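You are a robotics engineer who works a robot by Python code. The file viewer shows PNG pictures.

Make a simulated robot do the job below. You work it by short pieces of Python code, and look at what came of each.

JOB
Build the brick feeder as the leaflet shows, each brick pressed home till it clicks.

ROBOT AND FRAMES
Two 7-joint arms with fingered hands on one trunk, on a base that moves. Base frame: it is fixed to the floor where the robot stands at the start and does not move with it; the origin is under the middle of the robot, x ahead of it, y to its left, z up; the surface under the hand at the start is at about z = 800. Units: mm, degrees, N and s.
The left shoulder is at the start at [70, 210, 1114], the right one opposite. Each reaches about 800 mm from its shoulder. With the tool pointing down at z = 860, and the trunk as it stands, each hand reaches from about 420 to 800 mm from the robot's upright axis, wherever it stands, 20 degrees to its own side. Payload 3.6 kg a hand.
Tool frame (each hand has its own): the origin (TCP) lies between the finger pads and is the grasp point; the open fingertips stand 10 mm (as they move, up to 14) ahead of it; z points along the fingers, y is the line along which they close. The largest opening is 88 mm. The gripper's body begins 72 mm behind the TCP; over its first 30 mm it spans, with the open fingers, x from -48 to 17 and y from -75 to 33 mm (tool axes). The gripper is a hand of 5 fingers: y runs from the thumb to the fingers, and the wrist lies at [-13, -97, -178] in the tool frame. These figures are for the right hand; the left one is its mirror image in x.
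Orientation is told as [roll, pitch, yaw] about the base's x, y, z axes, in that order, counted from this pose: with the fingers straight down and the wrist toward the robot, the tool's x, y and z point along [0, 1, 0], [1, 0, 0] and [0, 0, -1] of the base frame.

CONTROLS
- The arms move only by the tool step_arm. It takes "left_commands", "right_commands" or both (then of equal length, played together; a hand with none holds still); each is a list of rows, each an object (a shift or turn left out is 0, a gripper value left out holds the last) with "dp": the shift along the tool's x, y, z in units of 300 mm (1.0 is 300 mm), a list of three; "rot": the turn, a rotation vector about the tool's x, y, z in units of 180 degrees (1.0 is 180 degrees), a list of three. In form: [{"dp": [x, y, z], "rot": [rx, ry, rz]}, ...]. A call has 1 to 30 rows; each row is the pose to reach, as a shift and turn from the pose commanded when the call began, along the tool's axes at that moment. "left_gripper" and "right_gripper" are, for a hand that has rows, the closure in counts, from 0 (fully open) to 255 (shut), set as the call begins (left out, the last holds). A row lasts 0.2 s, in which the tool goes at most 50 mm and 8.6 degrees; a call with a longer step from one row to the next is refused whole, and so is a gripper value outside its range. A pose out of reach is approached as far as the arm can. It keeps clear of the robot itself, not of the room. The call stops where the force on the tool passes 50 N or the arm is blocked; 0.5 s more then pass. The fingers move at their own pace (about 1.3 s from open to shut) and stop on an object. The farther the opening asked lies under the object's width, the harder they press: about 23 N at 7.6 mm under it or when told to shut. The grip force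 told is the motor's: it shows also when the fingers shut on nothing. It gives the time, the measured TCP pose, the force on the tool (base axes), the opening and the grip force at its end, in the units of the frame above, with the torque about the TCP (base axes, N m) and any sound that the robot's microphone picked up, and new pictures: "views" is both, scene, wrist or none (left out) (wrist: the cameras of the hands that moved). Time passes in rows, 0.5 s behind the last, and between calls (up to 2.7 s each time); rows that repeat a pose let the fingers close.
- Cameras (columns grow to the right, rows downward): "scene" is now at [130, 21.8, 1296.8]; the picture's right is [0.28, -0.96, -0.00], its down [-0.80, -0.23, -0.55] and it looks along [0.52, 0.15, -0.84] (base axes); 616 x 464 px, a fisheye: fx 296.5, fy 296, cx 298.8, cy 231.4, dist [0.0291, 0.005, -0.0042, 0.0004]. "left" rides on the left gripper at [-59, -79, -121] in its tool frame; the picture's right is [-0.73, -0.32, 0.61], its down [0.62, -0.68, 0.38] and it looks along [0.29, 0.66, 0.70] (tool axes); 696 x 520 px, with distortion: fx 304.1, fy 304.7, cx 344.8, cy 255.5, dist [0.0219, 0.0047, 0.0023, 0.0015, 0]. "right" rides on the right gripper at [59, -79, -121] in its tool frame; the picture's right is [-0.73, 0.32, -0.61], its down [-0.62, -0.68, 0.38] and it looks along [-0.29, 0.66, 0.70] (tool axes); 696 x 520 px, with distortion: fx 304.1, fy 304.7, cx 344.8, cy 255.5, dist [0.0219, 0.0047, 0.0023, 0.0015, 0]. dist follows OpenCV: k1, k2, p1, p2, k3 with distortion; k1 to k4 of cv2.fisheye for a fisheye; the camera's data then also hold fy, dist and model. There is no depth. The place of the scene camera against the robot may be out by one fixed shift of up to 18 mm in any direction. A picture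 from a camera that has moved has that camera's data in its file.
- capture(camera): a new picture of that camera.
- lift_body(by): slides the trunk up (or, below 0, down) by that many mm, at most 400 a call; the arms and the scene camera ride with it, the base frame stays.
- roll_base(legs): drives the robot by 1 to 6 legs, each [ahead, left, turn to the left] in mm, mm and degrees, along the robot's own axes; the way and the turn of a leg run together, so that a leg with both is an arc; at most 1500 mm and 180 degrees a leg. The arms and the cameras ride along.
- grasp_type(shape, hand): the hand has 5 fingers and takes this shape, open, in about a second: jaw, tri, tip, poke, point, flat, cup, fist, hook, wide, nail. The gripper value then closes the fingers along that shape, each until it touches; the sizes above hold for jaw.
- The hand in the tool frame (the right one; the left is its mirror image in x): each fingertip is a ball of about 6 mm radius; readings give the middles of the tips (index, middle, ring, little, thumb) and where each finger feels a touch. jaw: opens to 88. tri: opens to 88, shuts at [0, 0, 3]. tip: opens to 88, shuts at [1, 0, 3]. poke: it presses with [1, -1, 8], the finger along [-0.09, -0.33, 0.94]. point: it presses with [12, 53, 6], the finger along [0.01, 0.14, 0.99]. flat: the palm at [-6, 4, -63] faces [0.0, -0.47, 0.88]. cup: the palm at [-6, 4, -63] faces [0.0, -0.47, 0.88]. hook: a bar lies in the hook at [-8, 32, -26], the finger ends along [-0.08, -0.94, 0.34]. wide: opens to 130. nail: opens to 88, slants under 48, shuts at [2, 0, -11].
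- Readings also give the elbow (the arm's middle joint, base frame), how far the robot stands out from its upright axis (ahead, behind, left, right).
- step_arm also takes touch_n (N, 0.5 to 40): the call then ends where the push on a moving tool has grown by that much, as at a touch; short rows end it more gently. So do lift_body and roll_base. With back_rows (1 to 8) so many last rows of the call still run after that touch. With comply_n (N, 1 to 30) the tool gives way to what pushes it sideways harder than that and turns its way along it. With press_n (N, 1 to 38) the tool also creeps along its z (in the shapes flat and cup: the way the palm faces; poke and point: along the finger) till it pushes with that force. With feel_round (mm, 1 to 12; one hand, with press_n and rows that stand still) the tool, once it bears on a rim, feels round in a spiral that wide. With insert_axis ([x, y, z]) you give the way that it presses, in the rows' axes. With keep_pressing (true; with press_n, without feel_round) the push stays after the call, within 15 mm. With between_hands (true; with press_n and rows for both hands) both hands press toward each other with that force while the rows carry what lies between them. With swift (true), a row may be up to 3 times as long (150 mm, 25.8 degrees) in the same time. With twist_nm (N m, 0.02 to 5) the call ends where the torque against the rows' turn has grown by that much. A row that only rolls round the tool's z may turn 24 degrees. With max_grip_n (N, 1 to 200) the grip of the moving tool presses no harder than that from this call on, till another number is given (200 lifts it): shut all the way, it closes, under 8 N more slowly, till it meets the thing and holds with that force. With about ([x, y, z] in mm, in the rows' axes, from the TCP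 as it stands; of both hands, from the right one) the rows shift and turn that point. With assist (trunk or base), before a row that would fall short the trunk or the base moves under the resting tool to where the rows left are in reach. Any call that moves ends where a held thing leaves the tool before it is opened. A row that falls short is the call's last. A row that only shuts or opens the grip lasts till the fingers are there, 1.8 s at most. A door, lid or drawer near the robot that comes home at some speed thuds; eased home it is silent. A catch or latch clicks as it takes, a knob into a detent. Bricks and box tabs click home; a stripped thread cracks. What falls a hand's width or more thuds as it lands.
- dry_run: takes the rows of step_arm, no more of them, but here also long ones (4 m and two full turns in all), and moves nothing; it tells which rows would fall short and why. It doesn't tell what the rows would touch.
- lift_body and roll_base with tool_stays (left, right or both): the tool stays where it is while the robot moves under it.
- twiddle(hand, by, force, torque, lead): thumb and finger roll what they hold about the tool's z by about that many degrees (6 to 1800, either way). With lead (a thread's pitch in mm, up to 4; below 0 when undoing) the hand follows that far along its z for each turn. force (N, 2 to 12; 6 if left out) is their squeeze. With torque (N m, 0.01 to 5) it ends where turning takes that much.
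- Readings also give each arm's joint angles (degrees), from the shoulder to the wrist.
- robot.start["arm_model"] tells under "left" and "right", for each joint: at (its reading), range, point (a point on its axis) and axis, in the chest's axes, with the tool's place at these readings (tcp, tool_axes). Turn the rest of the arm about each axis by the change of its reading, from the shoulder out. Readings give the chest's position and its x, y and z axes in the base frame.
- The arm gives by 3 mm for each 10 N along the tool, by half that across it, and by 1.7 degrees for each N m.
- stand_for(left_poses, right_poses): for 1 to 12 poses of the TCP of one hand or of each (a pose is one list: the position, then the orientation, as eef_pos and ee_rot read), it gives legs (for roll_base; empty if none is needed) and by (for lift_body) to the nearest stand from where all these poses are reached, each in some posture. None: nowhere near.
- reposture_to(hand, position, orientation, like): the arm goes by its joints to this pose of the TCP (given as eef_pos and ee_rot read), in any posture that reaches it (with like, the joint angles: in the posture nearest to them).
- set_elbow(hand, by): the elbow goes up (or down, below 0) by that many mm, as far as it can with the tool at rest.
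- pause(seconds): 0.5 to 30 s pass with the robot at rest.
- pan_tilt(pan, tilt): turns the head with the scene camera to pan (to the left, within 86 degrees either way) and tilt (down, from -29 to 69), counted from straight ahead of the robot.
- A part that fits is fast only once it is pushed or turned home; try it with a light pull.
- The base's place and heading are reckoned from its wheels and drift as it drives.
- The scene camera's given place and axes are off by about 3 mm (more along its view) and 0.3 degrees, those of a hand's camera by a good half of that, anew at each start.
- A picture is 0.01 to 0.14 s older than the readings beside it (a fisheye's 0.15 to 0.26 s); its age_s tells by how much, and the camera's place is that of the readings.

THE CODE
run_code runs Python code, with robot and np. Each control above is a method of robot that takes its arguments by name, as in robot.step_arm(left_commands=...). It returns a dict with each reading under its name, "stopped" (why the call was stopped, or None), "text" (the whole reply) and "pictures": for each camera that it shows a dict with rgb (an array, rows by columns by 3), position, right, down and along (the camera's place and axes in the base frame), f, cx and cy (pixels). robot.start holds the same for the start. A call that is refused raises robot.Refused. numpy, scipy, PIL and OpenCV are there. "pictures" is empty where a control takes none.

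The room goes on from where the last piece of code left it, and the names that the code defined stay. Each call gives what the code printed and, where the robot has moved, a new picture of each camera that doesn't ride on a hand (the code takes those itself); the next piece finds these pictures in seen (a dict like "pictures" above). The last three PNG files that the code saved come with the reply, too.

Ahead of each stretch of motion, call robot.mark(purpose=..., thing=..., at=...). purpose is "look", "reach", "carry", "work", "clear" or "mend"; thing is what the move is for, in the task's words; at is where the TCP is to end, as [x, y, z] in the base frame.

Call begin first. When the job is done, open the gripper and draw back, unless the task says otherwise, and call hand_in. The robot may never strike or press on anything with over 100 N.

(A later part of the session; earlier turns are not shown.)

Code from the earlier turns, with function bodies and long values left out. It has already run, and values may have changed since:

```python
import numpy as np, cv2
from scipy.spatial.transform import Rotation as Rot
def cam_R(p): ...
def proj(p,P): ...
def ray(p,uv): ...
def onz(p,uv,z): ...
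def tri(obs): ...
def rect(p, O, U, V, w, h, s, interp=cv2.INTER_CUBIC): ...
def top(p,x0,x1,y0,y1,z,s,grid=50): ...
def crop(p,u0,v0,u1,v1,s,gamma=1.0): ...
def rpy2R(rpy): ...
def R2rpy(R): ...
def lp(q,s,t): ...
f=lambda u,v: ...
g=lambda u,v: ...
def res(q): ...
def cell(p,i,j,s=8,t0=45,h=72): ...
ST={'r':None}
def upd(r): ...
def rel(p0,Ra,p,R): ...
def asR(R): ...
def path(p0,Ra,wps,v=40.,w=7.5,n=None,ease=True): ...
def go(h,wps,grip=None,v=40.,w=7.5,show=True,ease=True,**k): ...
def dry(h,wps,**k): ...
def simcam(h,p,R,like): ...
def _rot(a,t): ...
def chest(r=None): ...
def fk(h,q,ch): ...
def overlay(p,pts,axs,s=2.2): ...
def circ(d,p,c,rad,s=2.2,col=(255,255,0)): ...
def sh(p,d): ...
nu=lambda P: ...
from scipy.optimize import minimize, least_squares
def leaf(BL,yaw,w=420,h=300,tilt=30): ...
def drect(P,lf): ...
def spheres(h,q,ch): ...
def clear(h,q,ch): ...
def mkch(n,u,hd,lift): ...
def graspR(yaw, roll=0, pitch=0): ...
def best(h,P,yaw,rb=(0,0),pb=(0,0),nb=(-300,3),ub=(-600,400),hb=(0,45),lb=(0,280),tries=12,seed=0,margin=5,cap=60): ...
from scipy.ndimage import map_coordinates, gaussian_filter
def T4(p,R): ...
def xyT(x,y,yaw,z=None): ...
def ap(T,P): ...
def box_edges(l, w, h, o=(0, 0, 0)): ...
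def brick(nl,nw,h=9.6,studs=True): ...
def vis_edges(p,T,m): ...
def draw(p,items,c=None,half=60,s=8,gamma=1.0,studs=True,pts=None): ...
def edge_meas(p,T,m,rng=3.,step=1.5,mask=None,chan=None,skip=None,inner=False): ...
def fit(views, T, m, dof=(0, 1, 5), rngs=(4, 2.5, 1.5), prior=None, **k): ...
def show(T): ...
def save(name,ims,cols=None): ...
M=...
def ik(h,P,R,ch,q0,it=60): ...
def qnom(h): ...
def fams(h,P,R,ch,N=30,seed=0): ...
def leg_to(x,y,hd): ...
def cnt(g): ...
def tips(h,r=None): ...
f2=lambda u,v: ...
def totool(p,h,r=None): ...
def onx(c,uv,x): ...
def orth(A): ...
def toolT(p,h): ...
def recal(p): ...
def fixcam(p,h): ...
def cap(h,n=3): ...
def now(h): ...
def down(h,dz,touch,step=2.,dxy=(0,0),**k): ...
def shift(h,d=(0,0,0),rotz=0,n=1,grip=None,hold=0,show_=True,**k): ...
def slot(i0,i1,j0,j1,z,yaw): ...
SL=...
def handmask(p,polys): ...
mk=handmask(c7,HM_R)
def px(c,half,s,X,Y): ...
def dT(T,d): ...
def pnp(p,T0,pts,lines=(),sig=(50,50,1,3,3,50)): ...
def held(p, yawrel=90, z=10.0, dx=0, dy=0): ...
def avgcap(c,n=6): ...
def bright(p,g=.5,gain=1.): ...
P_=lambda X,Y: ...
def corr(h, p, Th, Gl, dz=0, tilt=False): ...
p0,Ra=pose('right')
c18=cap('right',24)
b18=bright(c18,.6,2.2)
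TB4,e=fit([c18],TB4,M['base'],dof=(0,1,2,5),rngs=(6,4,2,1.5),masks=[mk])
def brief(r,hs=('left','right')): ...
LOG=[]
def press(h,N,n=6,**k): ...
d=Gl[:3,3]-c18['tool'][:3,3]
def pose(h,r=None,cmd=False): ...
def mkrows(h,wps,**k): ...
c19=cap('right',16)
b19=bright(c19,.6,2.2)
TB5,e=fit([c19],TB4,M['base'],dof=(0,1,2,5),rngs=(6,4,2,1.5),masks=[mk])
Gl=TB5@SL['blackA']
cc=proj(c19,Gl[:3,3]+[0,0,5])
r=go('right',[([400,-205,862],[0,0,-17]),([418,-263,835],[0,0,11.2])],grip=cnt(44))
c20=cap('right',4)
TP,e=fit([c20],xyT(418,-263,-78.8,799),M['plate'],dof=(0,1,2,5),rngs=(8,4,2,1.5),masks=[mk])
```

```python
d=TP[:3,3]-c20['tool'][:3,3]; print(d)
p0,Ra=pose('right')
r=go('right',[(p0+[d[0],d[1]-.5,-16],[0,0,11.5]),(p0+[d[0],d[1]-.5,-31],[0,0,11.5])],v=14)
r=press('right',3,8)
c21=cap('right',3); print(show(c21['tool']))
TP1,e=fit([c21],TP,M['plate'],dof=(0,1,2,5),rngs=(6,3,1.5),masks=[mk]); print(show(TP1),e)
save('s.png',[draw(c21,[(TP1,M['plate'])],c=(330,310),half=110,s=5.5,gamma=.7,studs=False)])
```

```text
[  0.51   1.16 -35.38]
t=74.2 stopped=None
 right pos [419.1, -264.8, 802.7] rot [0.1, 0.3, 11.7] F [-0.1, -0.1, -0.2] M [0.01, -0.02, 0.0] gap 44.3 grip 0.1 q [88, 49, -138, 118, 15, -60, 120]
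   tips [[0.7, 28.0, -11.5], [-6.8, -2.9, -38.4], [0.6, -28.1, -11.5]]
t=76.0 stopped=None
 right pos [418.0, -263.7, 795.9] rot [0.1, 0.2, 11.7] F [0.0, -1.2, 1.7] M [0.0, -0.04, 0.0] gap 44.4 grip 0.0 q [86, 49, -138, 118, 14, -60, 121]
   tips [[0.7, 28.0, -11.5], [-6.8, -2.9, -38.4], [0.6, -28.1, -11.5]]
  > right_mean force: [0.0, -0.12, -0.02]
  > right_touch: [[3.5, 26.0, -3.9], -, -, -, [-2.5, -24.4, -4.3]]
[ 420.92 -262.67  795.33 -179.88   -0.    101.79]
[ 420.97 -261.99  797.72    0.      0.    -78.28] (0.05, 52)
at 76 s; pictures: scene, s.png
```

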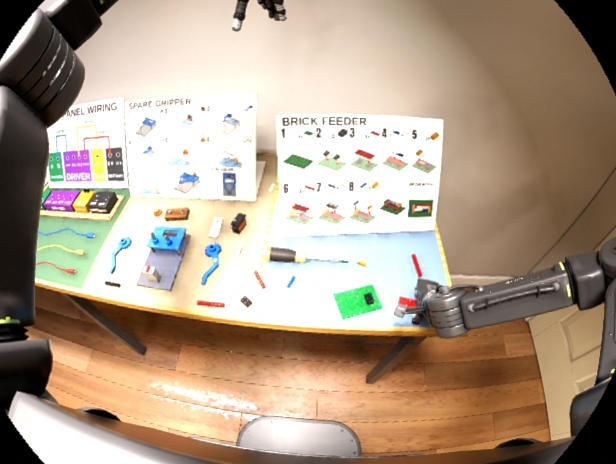

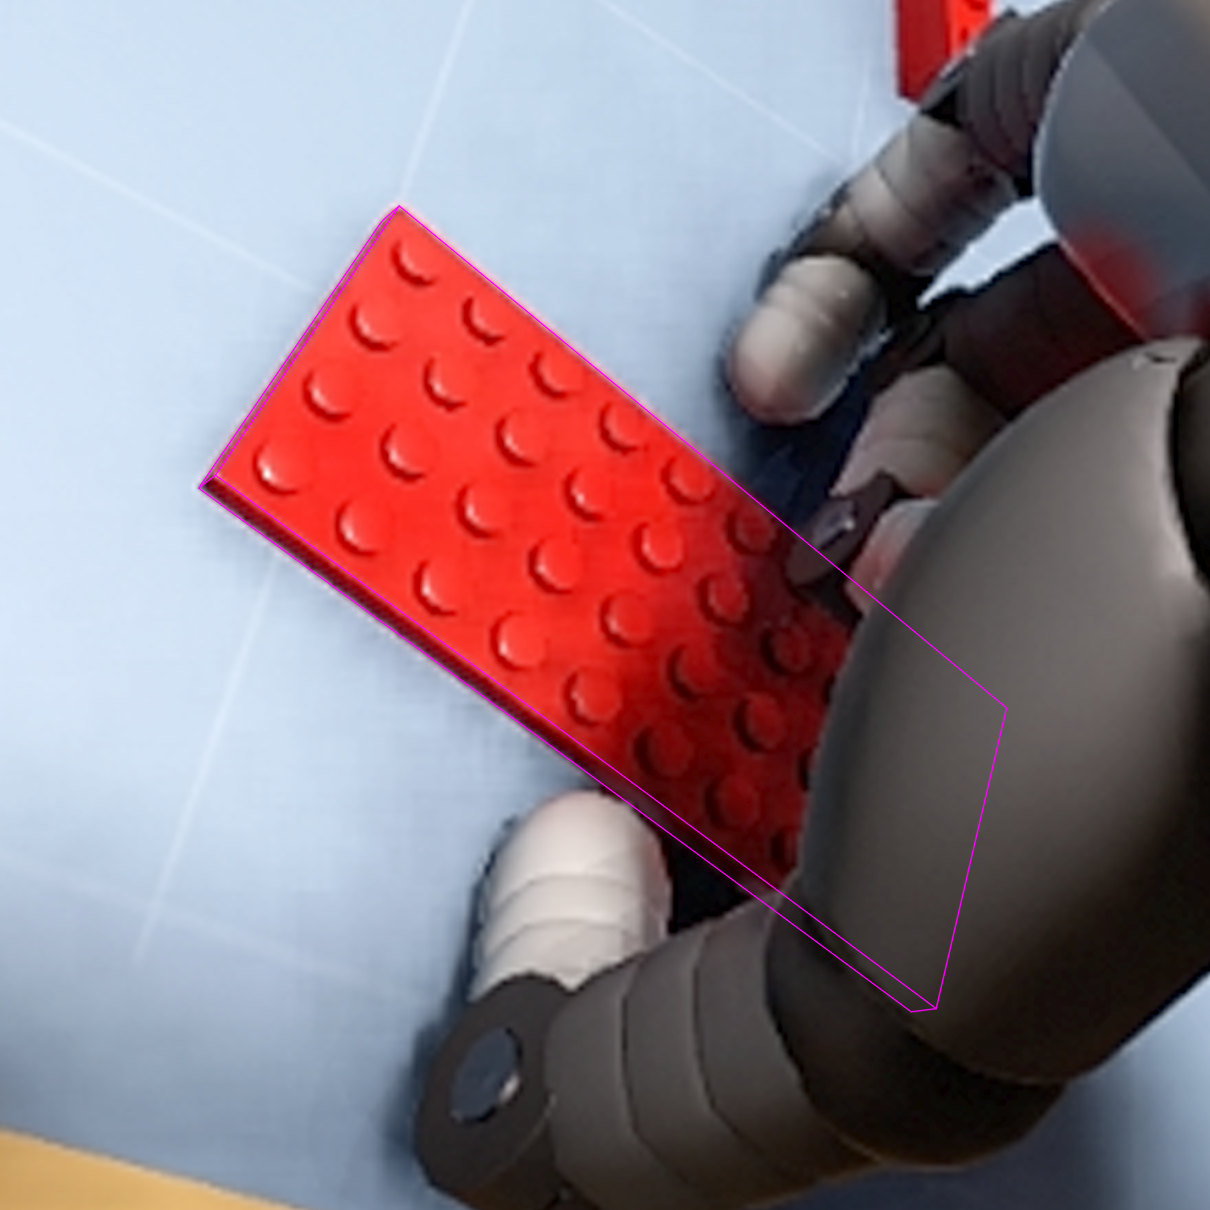

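```python
r=press('right',3,8,right_gripper=255,max_grip_n=5)
c22=cap('right',3)
TP2,e=fit([c22],TP1,M['plate'],dof=(0,1,2,5),rngs=(6,3,1.5),masks=[mk]); print(show(TP2),e,show(c22['tool']))
robot.mark(purpose='carry',thing='red 4x10 plate',at=[420,-262,830])
r=shift('right',(0,0,32),n=4)
c23=cap('right',3)
TP3,e=fit([c23],c23['tool']@np.linalg.inv(c22['tool'])@TP2,M['plate'],dof=range(6),rngs=(8,4,2,1.5),masks=[mk]); print(show(TP3),e,show(c23['tool']))
save('s.png',[draw(c22,[(TP2,M['plate'])],c=(330,310),half=110,s=3,gamma=.7,studs=False),draw(c23,[(TP3,M['plate'])],c=(330,310),half=110,s=3,gamma=.7)])
```

```text
t=77.9 stopped=None
 right pos [417.9, -263.5, 795.9] rot [0.1, 0.2, 11.7] F [0.0, -1.6, 3.9] M [-0.02, -0.01, -0.02] gap 26.9 grip 5.1 q [86, 49, -138, 117, 14, -60, 121]
   tips [[2.4, 18.5, -11.8], [-7.7, -2.9, -45.2], [1.4, -21.0, -10.4]]
  > right_mean force: [0.56, -0.41, 3.4]
  > right_touch: [[-0.7, 14.6, -7.5], -, -, -, [0.6, -16.2, -6.3]]
[ 421.1  -261.95  797.72    0.      0.    -78.3 ] (0.05, 52) [ 420.87 -262.36  795.4  -179.87   -0.01  101.78]
t=79.4 stopped=None
 right pos [419.7, -264.3, 825.6] rot [0.1, 0.2, 11.7] F [0.5, -0.2, -0.2] M [-0.01, -0.02, 0.01] gap 25.7 grip 5.0 q [86, 55, -131, 122, 18, -63, 112]
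   tips [[1.4, 18.5, -9.9], [-7.0, -3.1, -48.3], [1.4, -21.0, -10.4]]
  > right_touch: [[-1.4, 15.1, -4.4], -, -, -, [-1.9, -17.6, -4.5]]
[ 409.39 -261.88  843.94  -15.81   -7.2   -78.71] (0.1, 56) [ 419.96 -262.67  825.74 -179.74    0.1   101.63]
at 79 s; pictures: scene, s.png
```

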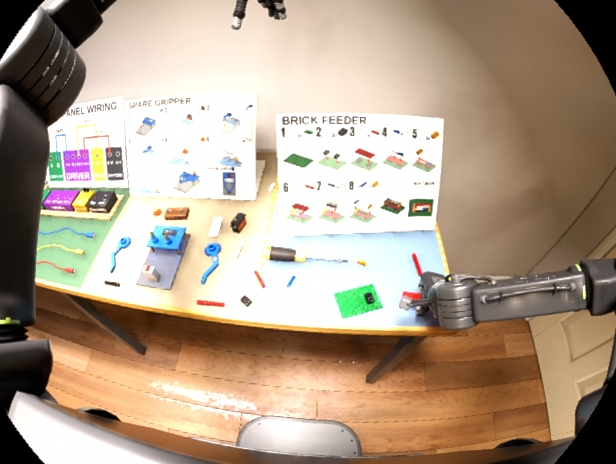

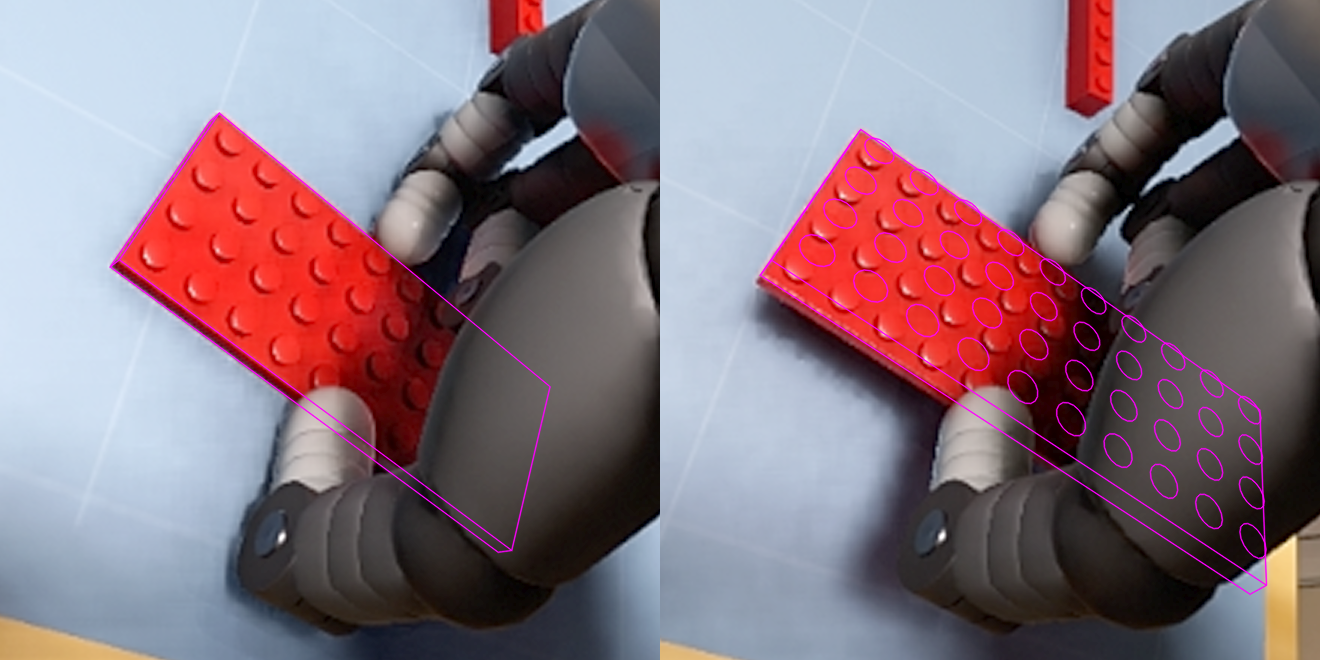

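```python
c23=cap('right',6)
save('s.png',[draw(c23,[],c=(315,315),half=70,s=8,gamma=.7)])
```

```text
at 79 s; pictures: s.png
```

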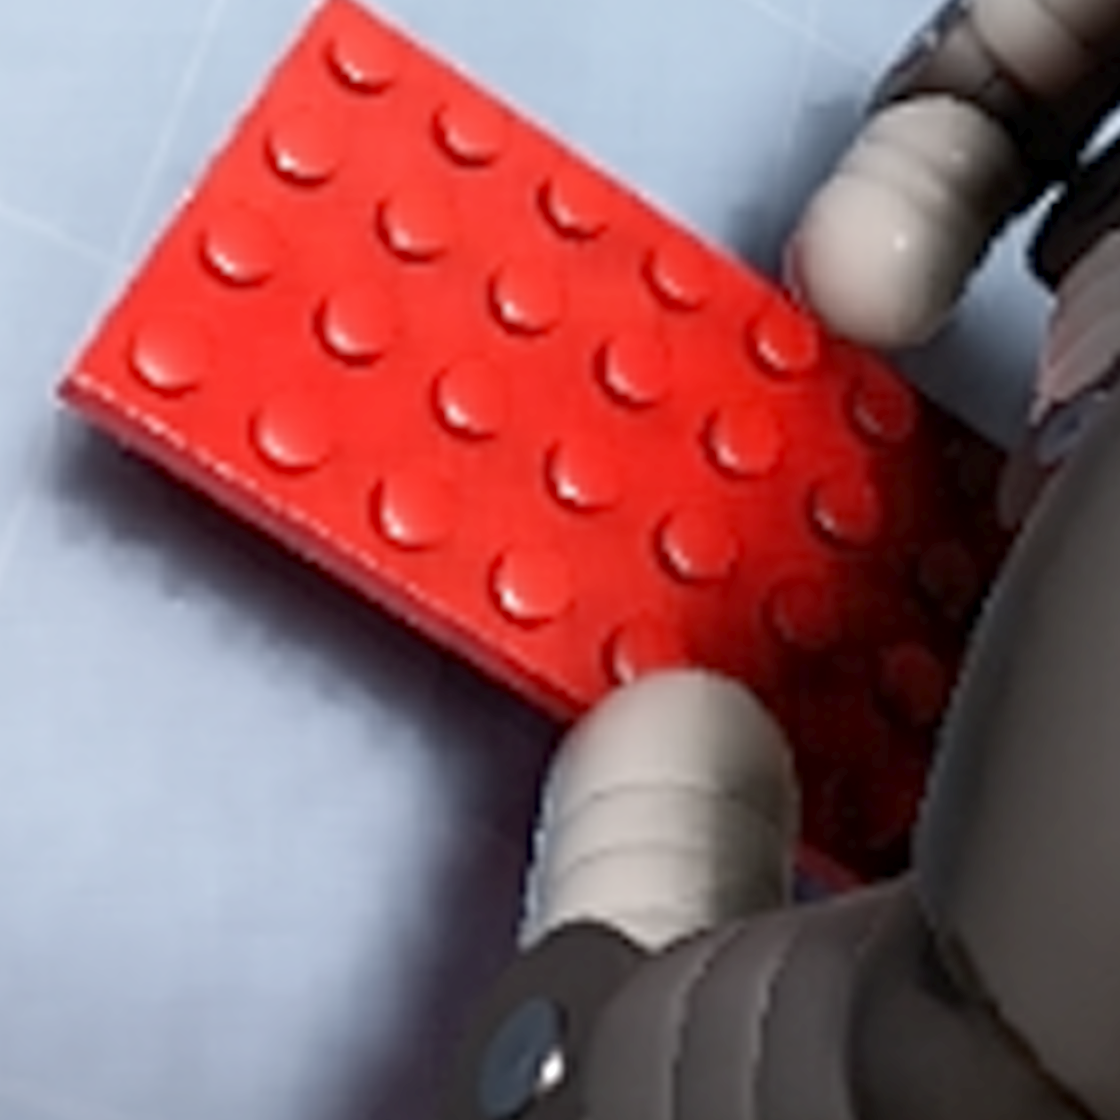

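```python
src9 = r'''
def stud_meas(p,T,m,rng=2.,mask=None,skip=None):
    g=np.log((p['f32'] if 'f32' in p else p['rgb'].astype(np.float32)).sum(2)+20); out=[]
    c=ap(np.linalg.inv(T),p['position']); ts=np.arange(-rng-1.5,rng+1.51,.25)
    for s0 in m['st']:
        a0=np.arctan2(c[1]-s0[1],c[0]-s0[0])
        for da in np.radians([-55,-35,-15,15,35,55]):
            e=np.array([np.cos(a0+da),np.sin(a0+da),0]); q=s0+2.4*e+[0,0,.85]
            if skip is not None and skip(q): continue
            u,u2=proj(p,ap(T,[q,q+.1*np.cross([0,0,1],e)])); d=(u2-u)/np.linalg.norm(u2-u); nv=np.array([-d[1],d[0]])
            if not(8<u[0]<g.shape[1]-8 and 8<u[1]<g.shape[0]-8): continue
            if mask is not None and mask[int(round(u[1])),int(round(u[0]))]: continue
            s=u+ts[:,None]*nv; pr=map_coordinates(g,[s[:,1],s[:,0]],order=1)
            v=np.minimum(pr[12:],pr[:-12])-pr[6:-6]; tg=ts[6:-6]; i=np.argmax(v*np.exp(-(tg/rng)**2*.5))
            if v[i]<.04: continue
            w=np.clip(v-.4*v[i],0,None)*(np.abs(tg-tg[i])<=1.25); out.append((q,u+nv*(w@tg/w.sum()),nv))
    return out
def fit2(views,T,m,dof=range(6),rngs=(3,2,1.5),masks=None,studs=True,edges=True,prior=None,skip=None,skipst=None,Ts=None,**k):
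    # prior: (T0, sig[6]); views may be moved copies
    dof=list(dof); masks=masks or [None]*len(views)
    def mv(T,x):
        d=np.zeros(6); d[dof]=x; return dT(T,d)
    for rg in rngs:
        ms=[(p,(edge_meas(p,T,m,rg,mask=mk,skip=skip,**k) if edges else [])+(stud_meas(p,T,m,min(rg,3),mask=mk,skip=skipst or skip) if studs else [])) for p,mk in zip(views,masks)]
        ms=[(p,[np.array(x) for x in zip(*e)]) for p,e in ms if e]
        def f(x):
            T2=mv(T,x); r=np.concatenate([((proj(p,ap(T2,Q))-U)*Nn).sum(1) for p,(Q,U,Nn) in ms])
            r=np.sign(r)*.4*np.sqrt(np.log1p((r/.4)**2))
            if prior is not None:
                T0,sg=prior; r=np.r_[r,np.r_[T2[:3,3]-T0[:3,3],np.degrees(Rot.from_matrix(T2[:3,:3]@T0[:3,:3].T).as_rotvec())]/np.array(sg)*.7]
            return r
        s=least_squares(f,np.zeros(len(dof))); T=mv(T,s.x)
    return T,(round(float(np.median(np.abs(s.fun))),2),len(s.fun))
'''
open('h9.py','w').write(src9); exec(src9)
P_=lambda X,Y:px((315,315),70,8,X,Y)
# plate frame: heading -78.3, so the camera-side end is -x ; near (thumb) side is -y
pts=[([-36,12,4.9],P_(368,52)),([-36,-12,4.9],P_(174,349)),([-12,-12,4.9],P_(535,582)),([-4,12,4.9],P_(787,338)),([4,4,4.9],P_(848,503)),([-39.9,-15.9,3.2],P_(70,378)),([-20,4,4.9],P_(530,292))]
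T0=c23['tool']@np.linalg.inv(c22['tool'])@TP2
T1,e=pnp(c23,T0,pts,(),(50,50,20,30,30,50)); print(show(T1),e)
mkN=handmask(c23,[[(305,345),(312,335),(335,335),(346,345),(346,358),(360,355),(360,330),(368,300),(345,290),(340,270),(360,230),(420,185),(696,200),(696,520),(300,520)]])
TP3,e=fit2([c23],T1,M['plate'],masks=[mkN]); print(show(TP3),e,'was',show(T0))
Tc,e=fit2([c22],TP2,M['plate'],masks=[mkN]); print('on table',show(Tc),e)
Tc,e=fit2([c19],TB5,M['base'],masks=[mk],edges=False); print('base by studs',show(Tc),e,show(TB5))
save('s.png',[draw(c23,[(TP3,M['plate'])],c=(315,315),half=80,s=6,gamma=.7)])
```

```text
[ 419.87 -262.43  827.19    0.19   -7.44  -78.09] [ 0.   0.   0.2  0.1  0.  -0.2 -0.  -0.1 -0.1  0.2 -0.2 -0.   0.1  0.1]
[ 419.55 -262.37  827.67   -0.37   -7.75  -78.51] (0.11, 222) was [ 420.2  -262.26  828.06   -0.12   -0.11  -78.45]
on table [ 420.57 -261.96  798.42   -0.13   -0.33  -78.52] (0.12, 225)
base by studs [ 373.18 -140.    798.31    0.38   -0.07  -46.73] (0.15, 471) [ 373.21 -139.84  798.62    0.05   -0.02  -46.77]
at 79 s; pictures: s.png
```

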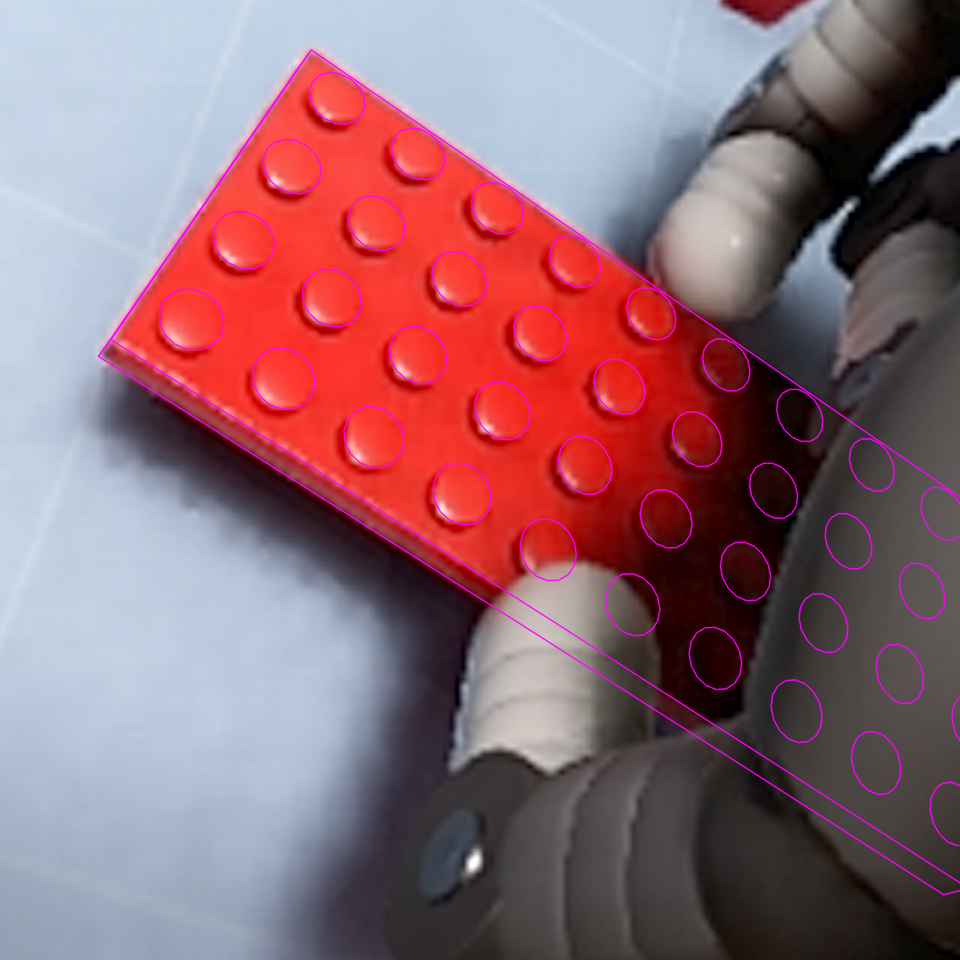

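```python
def both(wl,wr,gl=None,gr=None,v=40.,w=7.5,dry_=False,**k):
    n=max(len(mkrows('left',wl,v=v,w=w)),len(mkrows('right',wr,v=v,w=w)))
    a=dict(left_commands=mkrows('left',wl,v=v,w=w,n=n),right_commands=mkrows('right',wr,v=v,w=w,n=n))
    if dry_: rr=robot.dry_run(**a); print(n,rr['text']); return rr
    if gl is not None: a['left_gripper']=int(gl)
    if gr is not None: a['right_gripper']=int(gr)
    r=upd(robot.step_arm(**a,**k)); brief(r); return r
TB=TB5
W=ap(TB,[108,0,0]); print(W)
wl=[([370,110,1100],[0,0,-15]),([256,80,900],[0,0,-18]),([251,79,850],[0,0,-18])]
wr=[([W[0],W[1],848],[0,0,43.2])]
rr=both(wl,wr,dry_=True)
if 'every row' in rr['text']:
    robot.mark(purpose='reach',thing='second black 2x3 brick',at=[251,79,850])
    r=upd(robot.grasp_type(shape='tip',hand='left')); print(r['left_fingertips'])
    r=both(wl,wr,gl=cnt(30))
    l1=cap('left',4)
    crop(l1,0,0,696,520,1.8,gamma=.8).save('l.png')
```

```text
[ 447.18 -218.53  798.66]
15 every row is in reach
left fingertips at the last pose, as now bent (base frame): [[296.0, 60.0, 847.0], [302.0, 73.0, 846.0], [306.0, 87.0, 849.0], [308.0, 100.0, 865.0], [204.0, 96.0, 847.0]]
right fingertips at the last pose, as now bent (base frame): [[459.0, -203.0, 859.0], [449.0, -224.0, 897.0], [458.0, -236.0, 902.0], [464.0, -243.0, 907.0], [431.0, -231.0, 860.0]]
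[[-0.2, 47.6, 2.5], [7.7, -3.4, -36.1], [20.6, -6.1, -42.6], [30.4, -8.2, -47.4], [-0.6, -49.1, 0.5]]
t=84.6 stopped=None
 left pos [250.2, 80.9, 850.0] rot [0.2, 0.1, -18.0] F [-1.0, 0.4, -0.7] M [0.0, -0.04, 0.0] gap 29.2 grip 0.0 q [79, 58, -116, 122, 33, -35, 51]
   tips [[-0.1, 20.8, 3.0], [7.4, -3.2, -40.0], [-0.6, -21.6, 2.6]]
 right pos [448.4, -216.0, 849.8] rot [-0.1, 0.1, 42.8] F [0.7, -0.2, 0.4] M [-0.03, -0.01, -0.02] gap 25.7 grip 5.5 q [89, 56, -125, 115, 29, -38, 75]
   tips [[1.4, 18.5, -9.9], [-7.0, -3.1, -48.3], [1.4, -21.0, -10.4]]
  > right_touch: [[-2.2, 15.1, -4.7], -, -, -, [-2.3, -17.3, -5.2]]
at 85 s; pictures: scene, l.png
```

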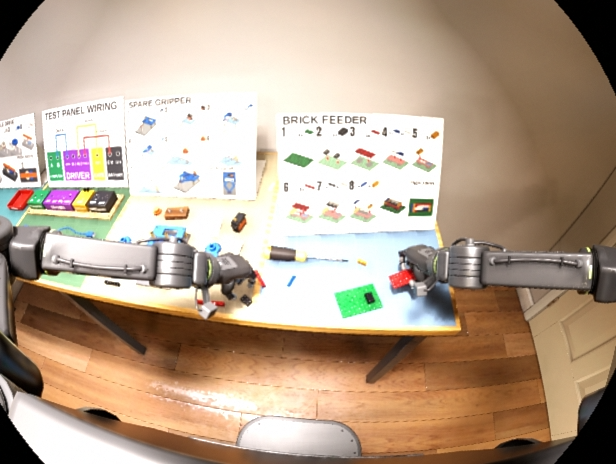

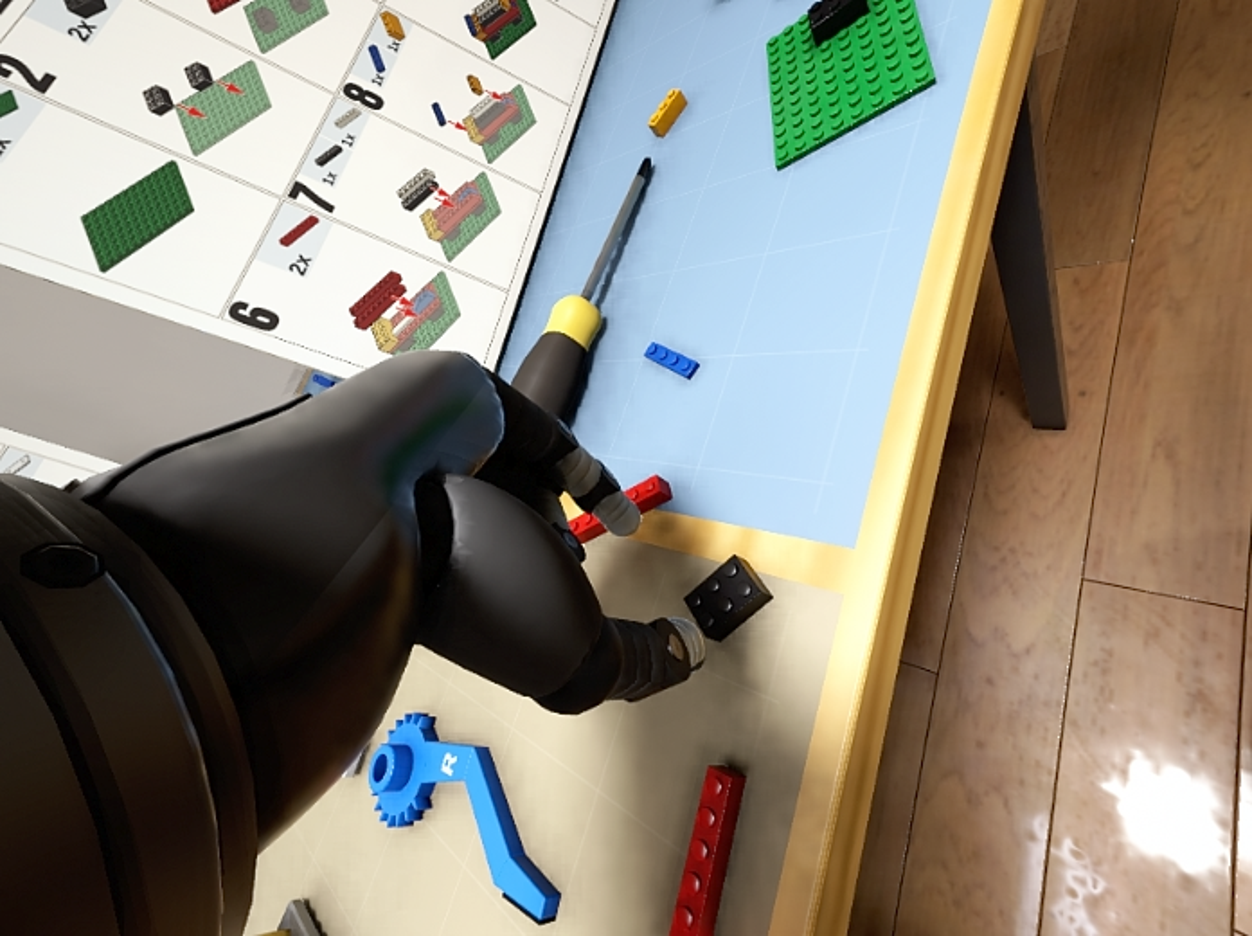

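```python
ZT=798.5
mkL=handmask(l1,[[(350,280),(335,255),(300,225),(260,190),(0,200),(0,520),(150,520),(230,365),(310,400),(394,372),(392,345),(345,340),(335,300),(358,300)]])
T,e=fit2([l1],xyT(251,79,70),M['blackB'],dof=(0,1,5),rngs=(8,4,2,1.5),masks=[mkL],studs=False); print(show(T),e)
Tb,e=fit2([l1],T,M['blackB'],dof=(0,1,2,5),masks=[mkL]); print(show(Tb),e)
Tbl,e=fit2([l1],xyT(346,17,2),M['blue'],dof=(0,1,5),rngs=(8,4,2,1.5),masks=[mkL],studs=False); print('blue',show(Tbl),e)
Trb,e=fit2([l1],xyT(204,145,-65),M['redB'],dof=(0,1,5),rngs=(8,4,2,1.5),masks=[mkL],studs=False); print('redB',show(Trb),e)
Tbb,e=fit2([l1],TB,M['base'],dof=(0,1,5),rngs=(8,4,2,1.5),studs=False); print('base',show(Tbb),e)
c24=cap('right',3)
TP4,e=fit2([c24],c24['tool']@np.linalg.inv(c23['tool'])@TP3,M['plate'],rngs=(5,3,2,1.5),masks=[mkN]); print('plate',show(TP4),e)
save('l.png',[draw(l1,[(T,M['blackB'])],c=(375,325),half=60,s=5,gamma=.7,pts=[(t,6) for t in ap(l1['tool'],ST['r']['left_fingertips'])]),draw(c24,[(TP4,M['plate']),(TB,M['base'])],c=(200,250),half=200,s=1.5,gamma=.8)])
```

```text
[249.63  78.33 798.5    0.     0.    77.19] (0.07, 56)
[249.54  78.33 798.47   0.     0.    77.16] (0.15, 91)
blue [345.46  16.99 798.5    0.     0.     1.83] (0.08, 56)
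redB [202.43 144.41 798.5    0.     0.   -64.12] (0.1, 63)
base [ 372.71 -140.59  798.62    0.05   -0.02  -46.39] (0.22, 155)
plate [ 446.62 -215.36  850.45   -0.19  -11.04  -47.18] (0.1, 221)
at 85 s; pictures: l.png
```

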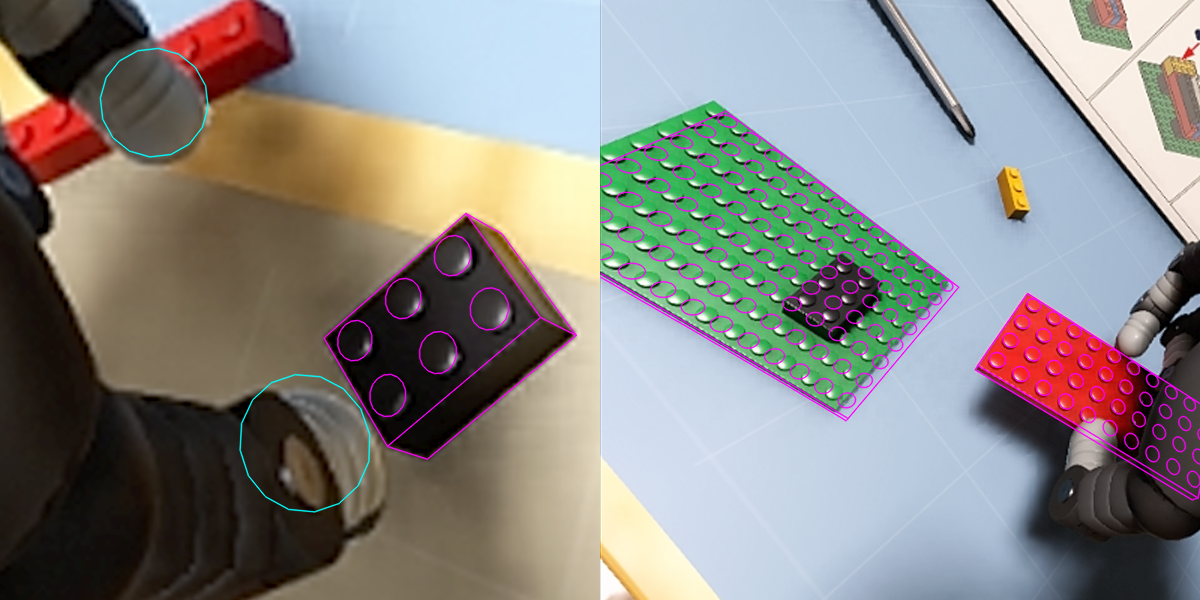

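```python
def approach(h,p,goal,yaw,v=14,grip=None,lead=.5,rp=(0,0),**k):
    # move so that the TCP, as the camera sees the world, ends at goal
    d=np.asarray(goal,float)-p['tool'][:3,3]; p0,Ra=pose(h,cmd=True)
    E=[rp[0],rp[1],yaw]
    return go(h,[(p0+[d[0],d[1],d[2]*lead],E),(p0+d,E)],v=v,grip=grip,**k)
r=approach('left',l1,Tb[:3,3]+[0,0,13.0],-12.8)
l2=cap('left',3)
mkL2=handmask(l2,[[(350,280),(335,255),(300,225),(260,190),(0,200),(0,520),(150,520),(230,365),(310,400),(394,372),(392,345),(345,340),(335,300),(358,300)]])
Tb2,e=fit2([l2],Tb,M['blackB'],dof=(0,1,2,5),rngs=(4,2,1.5),masks=[mkL2]); print(show(Tb2),e,show(np.linalg.inv(l2['tool'])@Tb2))
save('l.png',[draw(l2,[(Tb2,M['blackB'])],c=(360,320),half=50,s=8,gamma=.7)])
```

```text
t=86.0 stopped=None
 left pos [250.4, 77.5, 811.9] rot [-0.2, -0.1, -13.0] F [-0.1, 0.7, 0.2] M [0.0, -0.03, -0.01] gap 29.2 grip 0.0 q [70, 56, -112, 119, 23, -37, 60]
   tips [[-0.1, 20.8, 3.0], [7.4, -3.2, -40.0], [-0.6, -21.6, 2.6]]
  > right_touch: [[-1.4, 14.4, -4.7], -, -, -, [-2.3, -17.3, -5.3]]
[249.22  79.3  799.18   0.     0.    77.04] (0.14, 62) [   0.81   -1.14   12.41 -179.92    0.23    0.12]
at 86 s; pictures: scene, l.png
```

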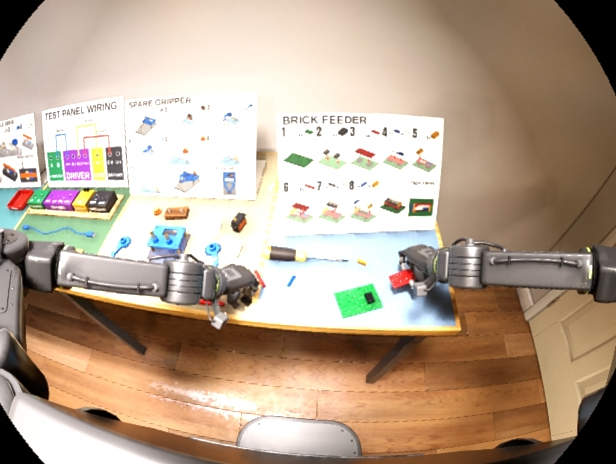

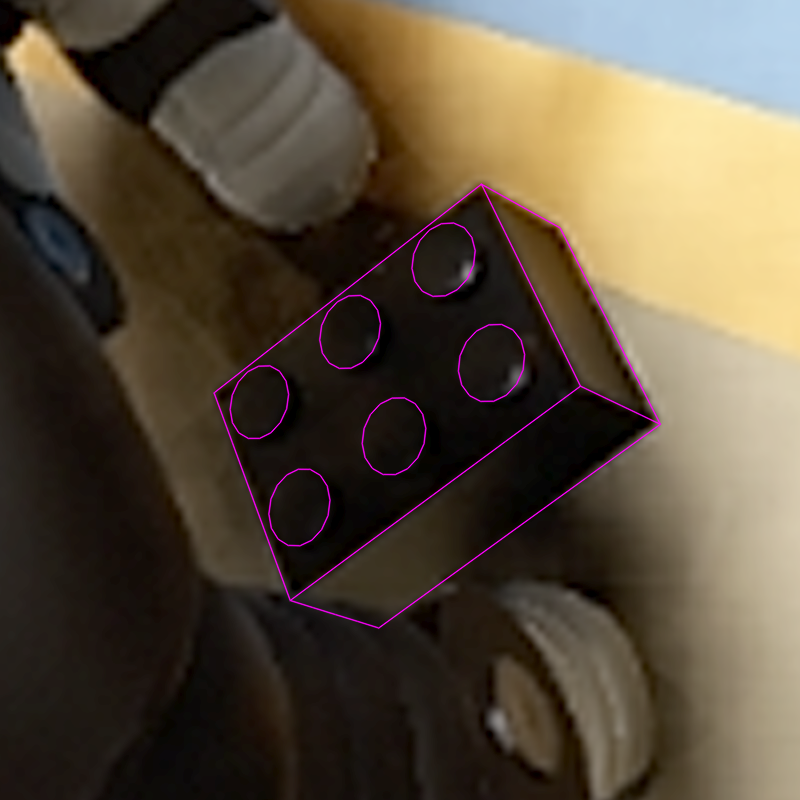

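```python
r=shift('left',(0,0,0.3),grip=255,hold=3,max_grip_n=7)
l3=cap('left',3)
mkL3=handmask(l3,[[(362,290),(335,255),(300,225),(260,190),(0,200),(0,520),(150,520),(230,365),(310,400),(388,372),(386,335),(372,328),(335,332),(330,300),(355,303)]])
Tb3,e=fit2([l3],Tb2,M['blackB'],dof=(0,1,5),rngs=(4,2,1.5),masks=[mkL3]); print(show(Tb3),e,show(np.linalg.inv(l3['tool'])@Tb3))
a3=draw(l3,[(Tb3,M['blackB'])],c=(360,320),half=50,s=6,gamma=.7)
if r['left_grasp_force']>4 and r['left_finger_gap']>8:
    Gl=Tbb@SL['blackB']; G=Gl[:3,3]
    robot.mark(purpose='carry',thing='second black 2x3 brick',at=[G[0],G[1],816])
    p0=pose('left')[0]
    r=go('left',[(p0+[3,-5,22],[0,0,-14]),([320,-50,846],[0,0,-36]),([G[0],G[1],826],[0,0,-46.5])])
    l4=cap('left',10); c25=cap('right',10)
    save('l.png',[a3,draw(l4,[],c=(360,320),half=50,s=6,gamma=.6)])
    crop(c25,0,40,380,400,3.2,gamma=.7).save('r.png')
```

```text
t=88.3 stopped=None
 left pos [249.8, 77.7, 811.5] rot [-0.2, -0.1, -13.0] F [-0.4, 0.1, -0.1] M [-0.02, 0.02, 0.0] gap 12.2 grip 6.9 q [70, 56, -112, 119, 23, -37, 60]
   tips [[0.0, 11.9, 3.0], [7.0, -2.7, -48.5], [0.0, -12.4, 2.1]]
  > left_mean force: [0.0, -0.33, 0.15]
  > left_touch: [[-0.1, 7.6, 2.9], -, -, -, [0.2, -6.9, 1.5]]
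  > right_touch: [[-2.5, 15.2, -6.3], -, -, -, [-1.2, -16.4, -3.9]]
[251.7   78.33 799.18   0.     0.    76.17] (0.16, 67) [   0.46    0.7    13.44 -179.96    0.34    0.98]
t=91.3 stopped=None
 left pos [354.7, -125.3, 826.4] rot [-0.1, -0.1, -46.1] F [0.0, -0.3, 0.3] M [-0.02, 0.0, 0.01] gap 12.2 grip 7.0 q [81, 15, -118, 96, 54, -27, 34]
   tips [[0.0, 11.9, 3.0], [6.7, -1.4, -49.0], [0.0, -12.4, 2.1]]
  > left_touch: [[-0.5, 7.8, 3.5], -, -, -, [0.3, -7.3, 2.0]]
  > right_touch: [[-1.9, 15.1, -5.0], -, -, -, [-1.6, -17.2, -5.1]]
at 91 s; pictures: scene, l.png, r.png
```

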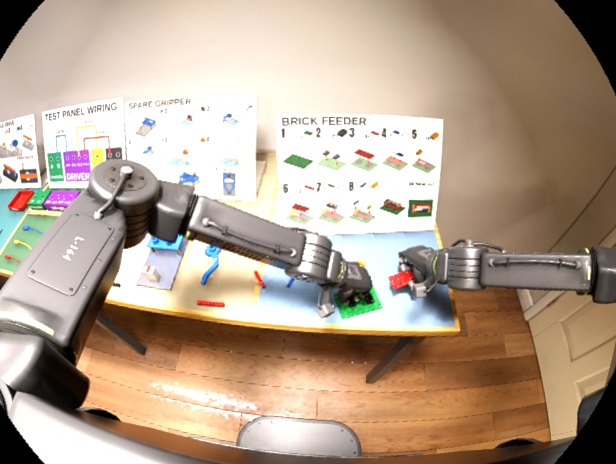

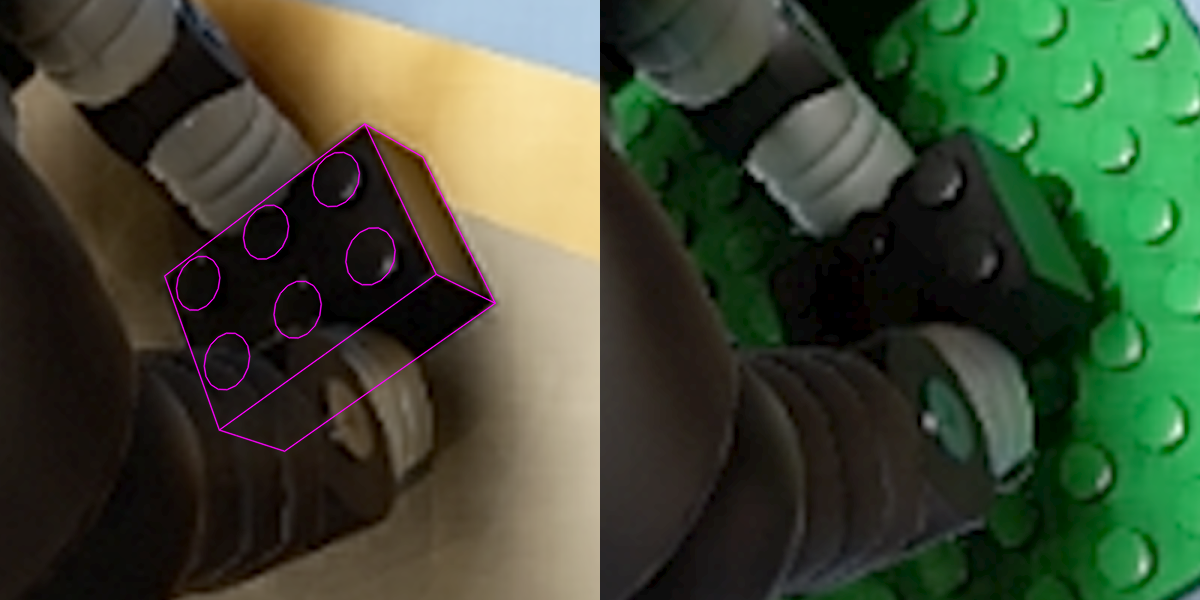

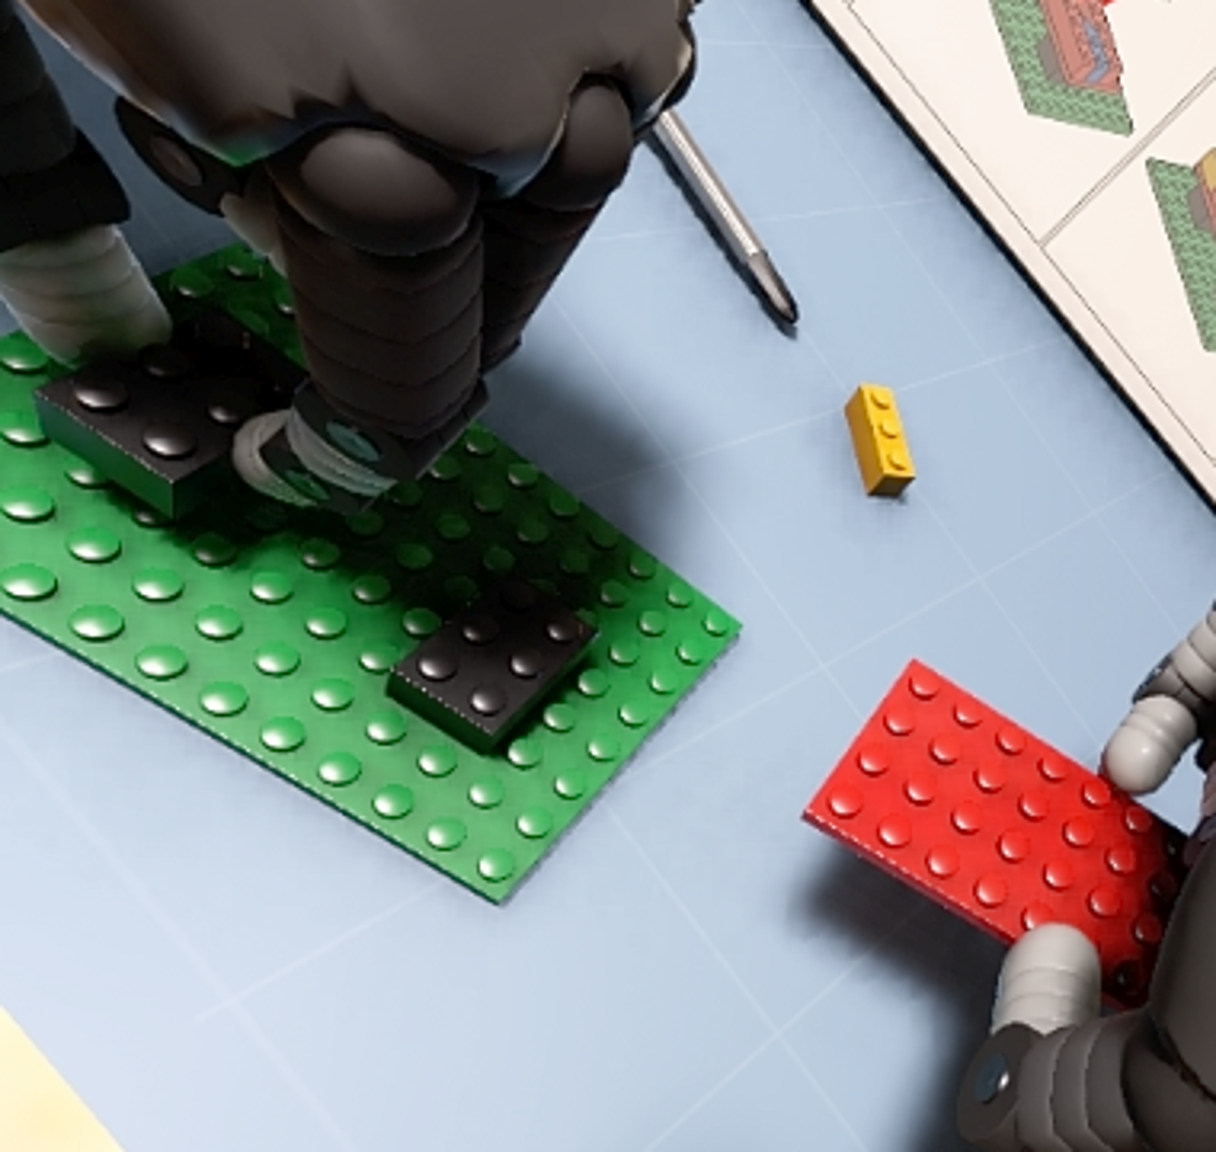

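```python
src10 = r'''
def colmask(p,col,dil=2):
    a=cv2.GaussianBlur(p['f32'] if 'f32' in p else p['rgb'].astype(np.float32),(0,0),.8); R_,G_,B_=a[...,0],a[...,1],a[...,2]
    m={'green':(G_>1.25*R_+4)&(G_>1.2*B_+4),'red':(R_>1.7*G_+6)&(R_>1.5*B_+6),'blue':(B_>1.7*R_+8)&(B_>1.25*G_),'orange':(R_>1.6*B_+15)&(G_>1.3*B_+5)&(R_>G_)}[col]
    return ~cv2.dilate(m.astype(np.uint8),np.ones((2*dil+1,2*dil+1),np.uint8)).astype(bool)
def inframe(p,T):
    c=dict(p); Ti=np.linalg.inv(T); c['position']=ap(Ti,p['position'])
    for k in('right','down','along'): c[k]=Ti[:3,:3]@p[k]
    if 'tool' in p: c['tool']=Ti@p['tool']
    c['TB']=T; return c
def fitbase(p,T,wide=True):
    mk=colmask(p,'green')
    if wide: T,e=fit2([p],T,M['base'],dof=(0,1,5),rngs=(12,8,5,3),masks=[mk],studs=False)
    T,e=fit2([p],T,M['base'],dof=(0,1,2,5),rngs=(3,2),masks=[mk],studs=False)
    T0=T.copy(); T0[:3,:3]=Rot.from_euler('z',show(T)[5],degrees=True).as_matrix()
    T,e=fit2([p],T,M['base'],rngs=(2,1.5),masks=[mk],prior=(T0,(9,9,9,.15,.15,9)))
    print('base',p.get('hand'),show(T),e); return T
'''
open('h10.py','w').write(src10); exec(src10)
TBl=fitbase(l4,Tbb); TBr=fitbase(c25,TB)
vl,vr=inframe(l4,TBl),inframe(c25,TBr)
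Gl=SL['blackB']
Th0=vl['tool']@np.linalg.inv(l3['tool'])@Tb3; print('pred',show(Th0))
Th1,e=fit2([vl],Th0,M['blackB'],dof=(0,1,5),masks=[mkL3],inner=True); print('left only',show(Th1),e)
mr=handmask(c25,[[(70,170),(100,140),(90,100),(160,100),(160,205),(85,205)],[(0,100),(55,100),(55,150),(15,156),(0,150)]])
Th2,e=fit2([vl,vr],Th1,M['blackB'],rngs=(4,2.5,1.5),masks=[mkL3,mr],inner=True); print('both',show(Th2),e,'goal',show(Gl))
save('l.png',[draw(bright(vl,.6,1.5),[(Th2,M['blackB'])],half=50,s=6),draw(bright(vr,.6,1.2),[(Th2,M['blackB']),(SL['blackA'],M['blackA'])],c=(100,200),half=100,s=3)])
```

```text
base left [ 371.96 -137.83  799.07   -0.05   -0.15  -46.81] (0.11, 513)
base right [ 374.19 -139.9   798.68    0.02    0.01  -46.93] (0.24, 205)
pred [-19.8   -2.53  12.04   0.21  -0.3   89.67]
left only [-19.84  -2.54  12.04   0.21  -0.3   89.93] (0.16, 70)
both [-19.24  -2.2   11.31  -0.37  -0.73  89.96] (0.18, 100) goal [-24.   -4.    3.2   0.    0.   90. ]
at 91 s; pictures: l.png
```

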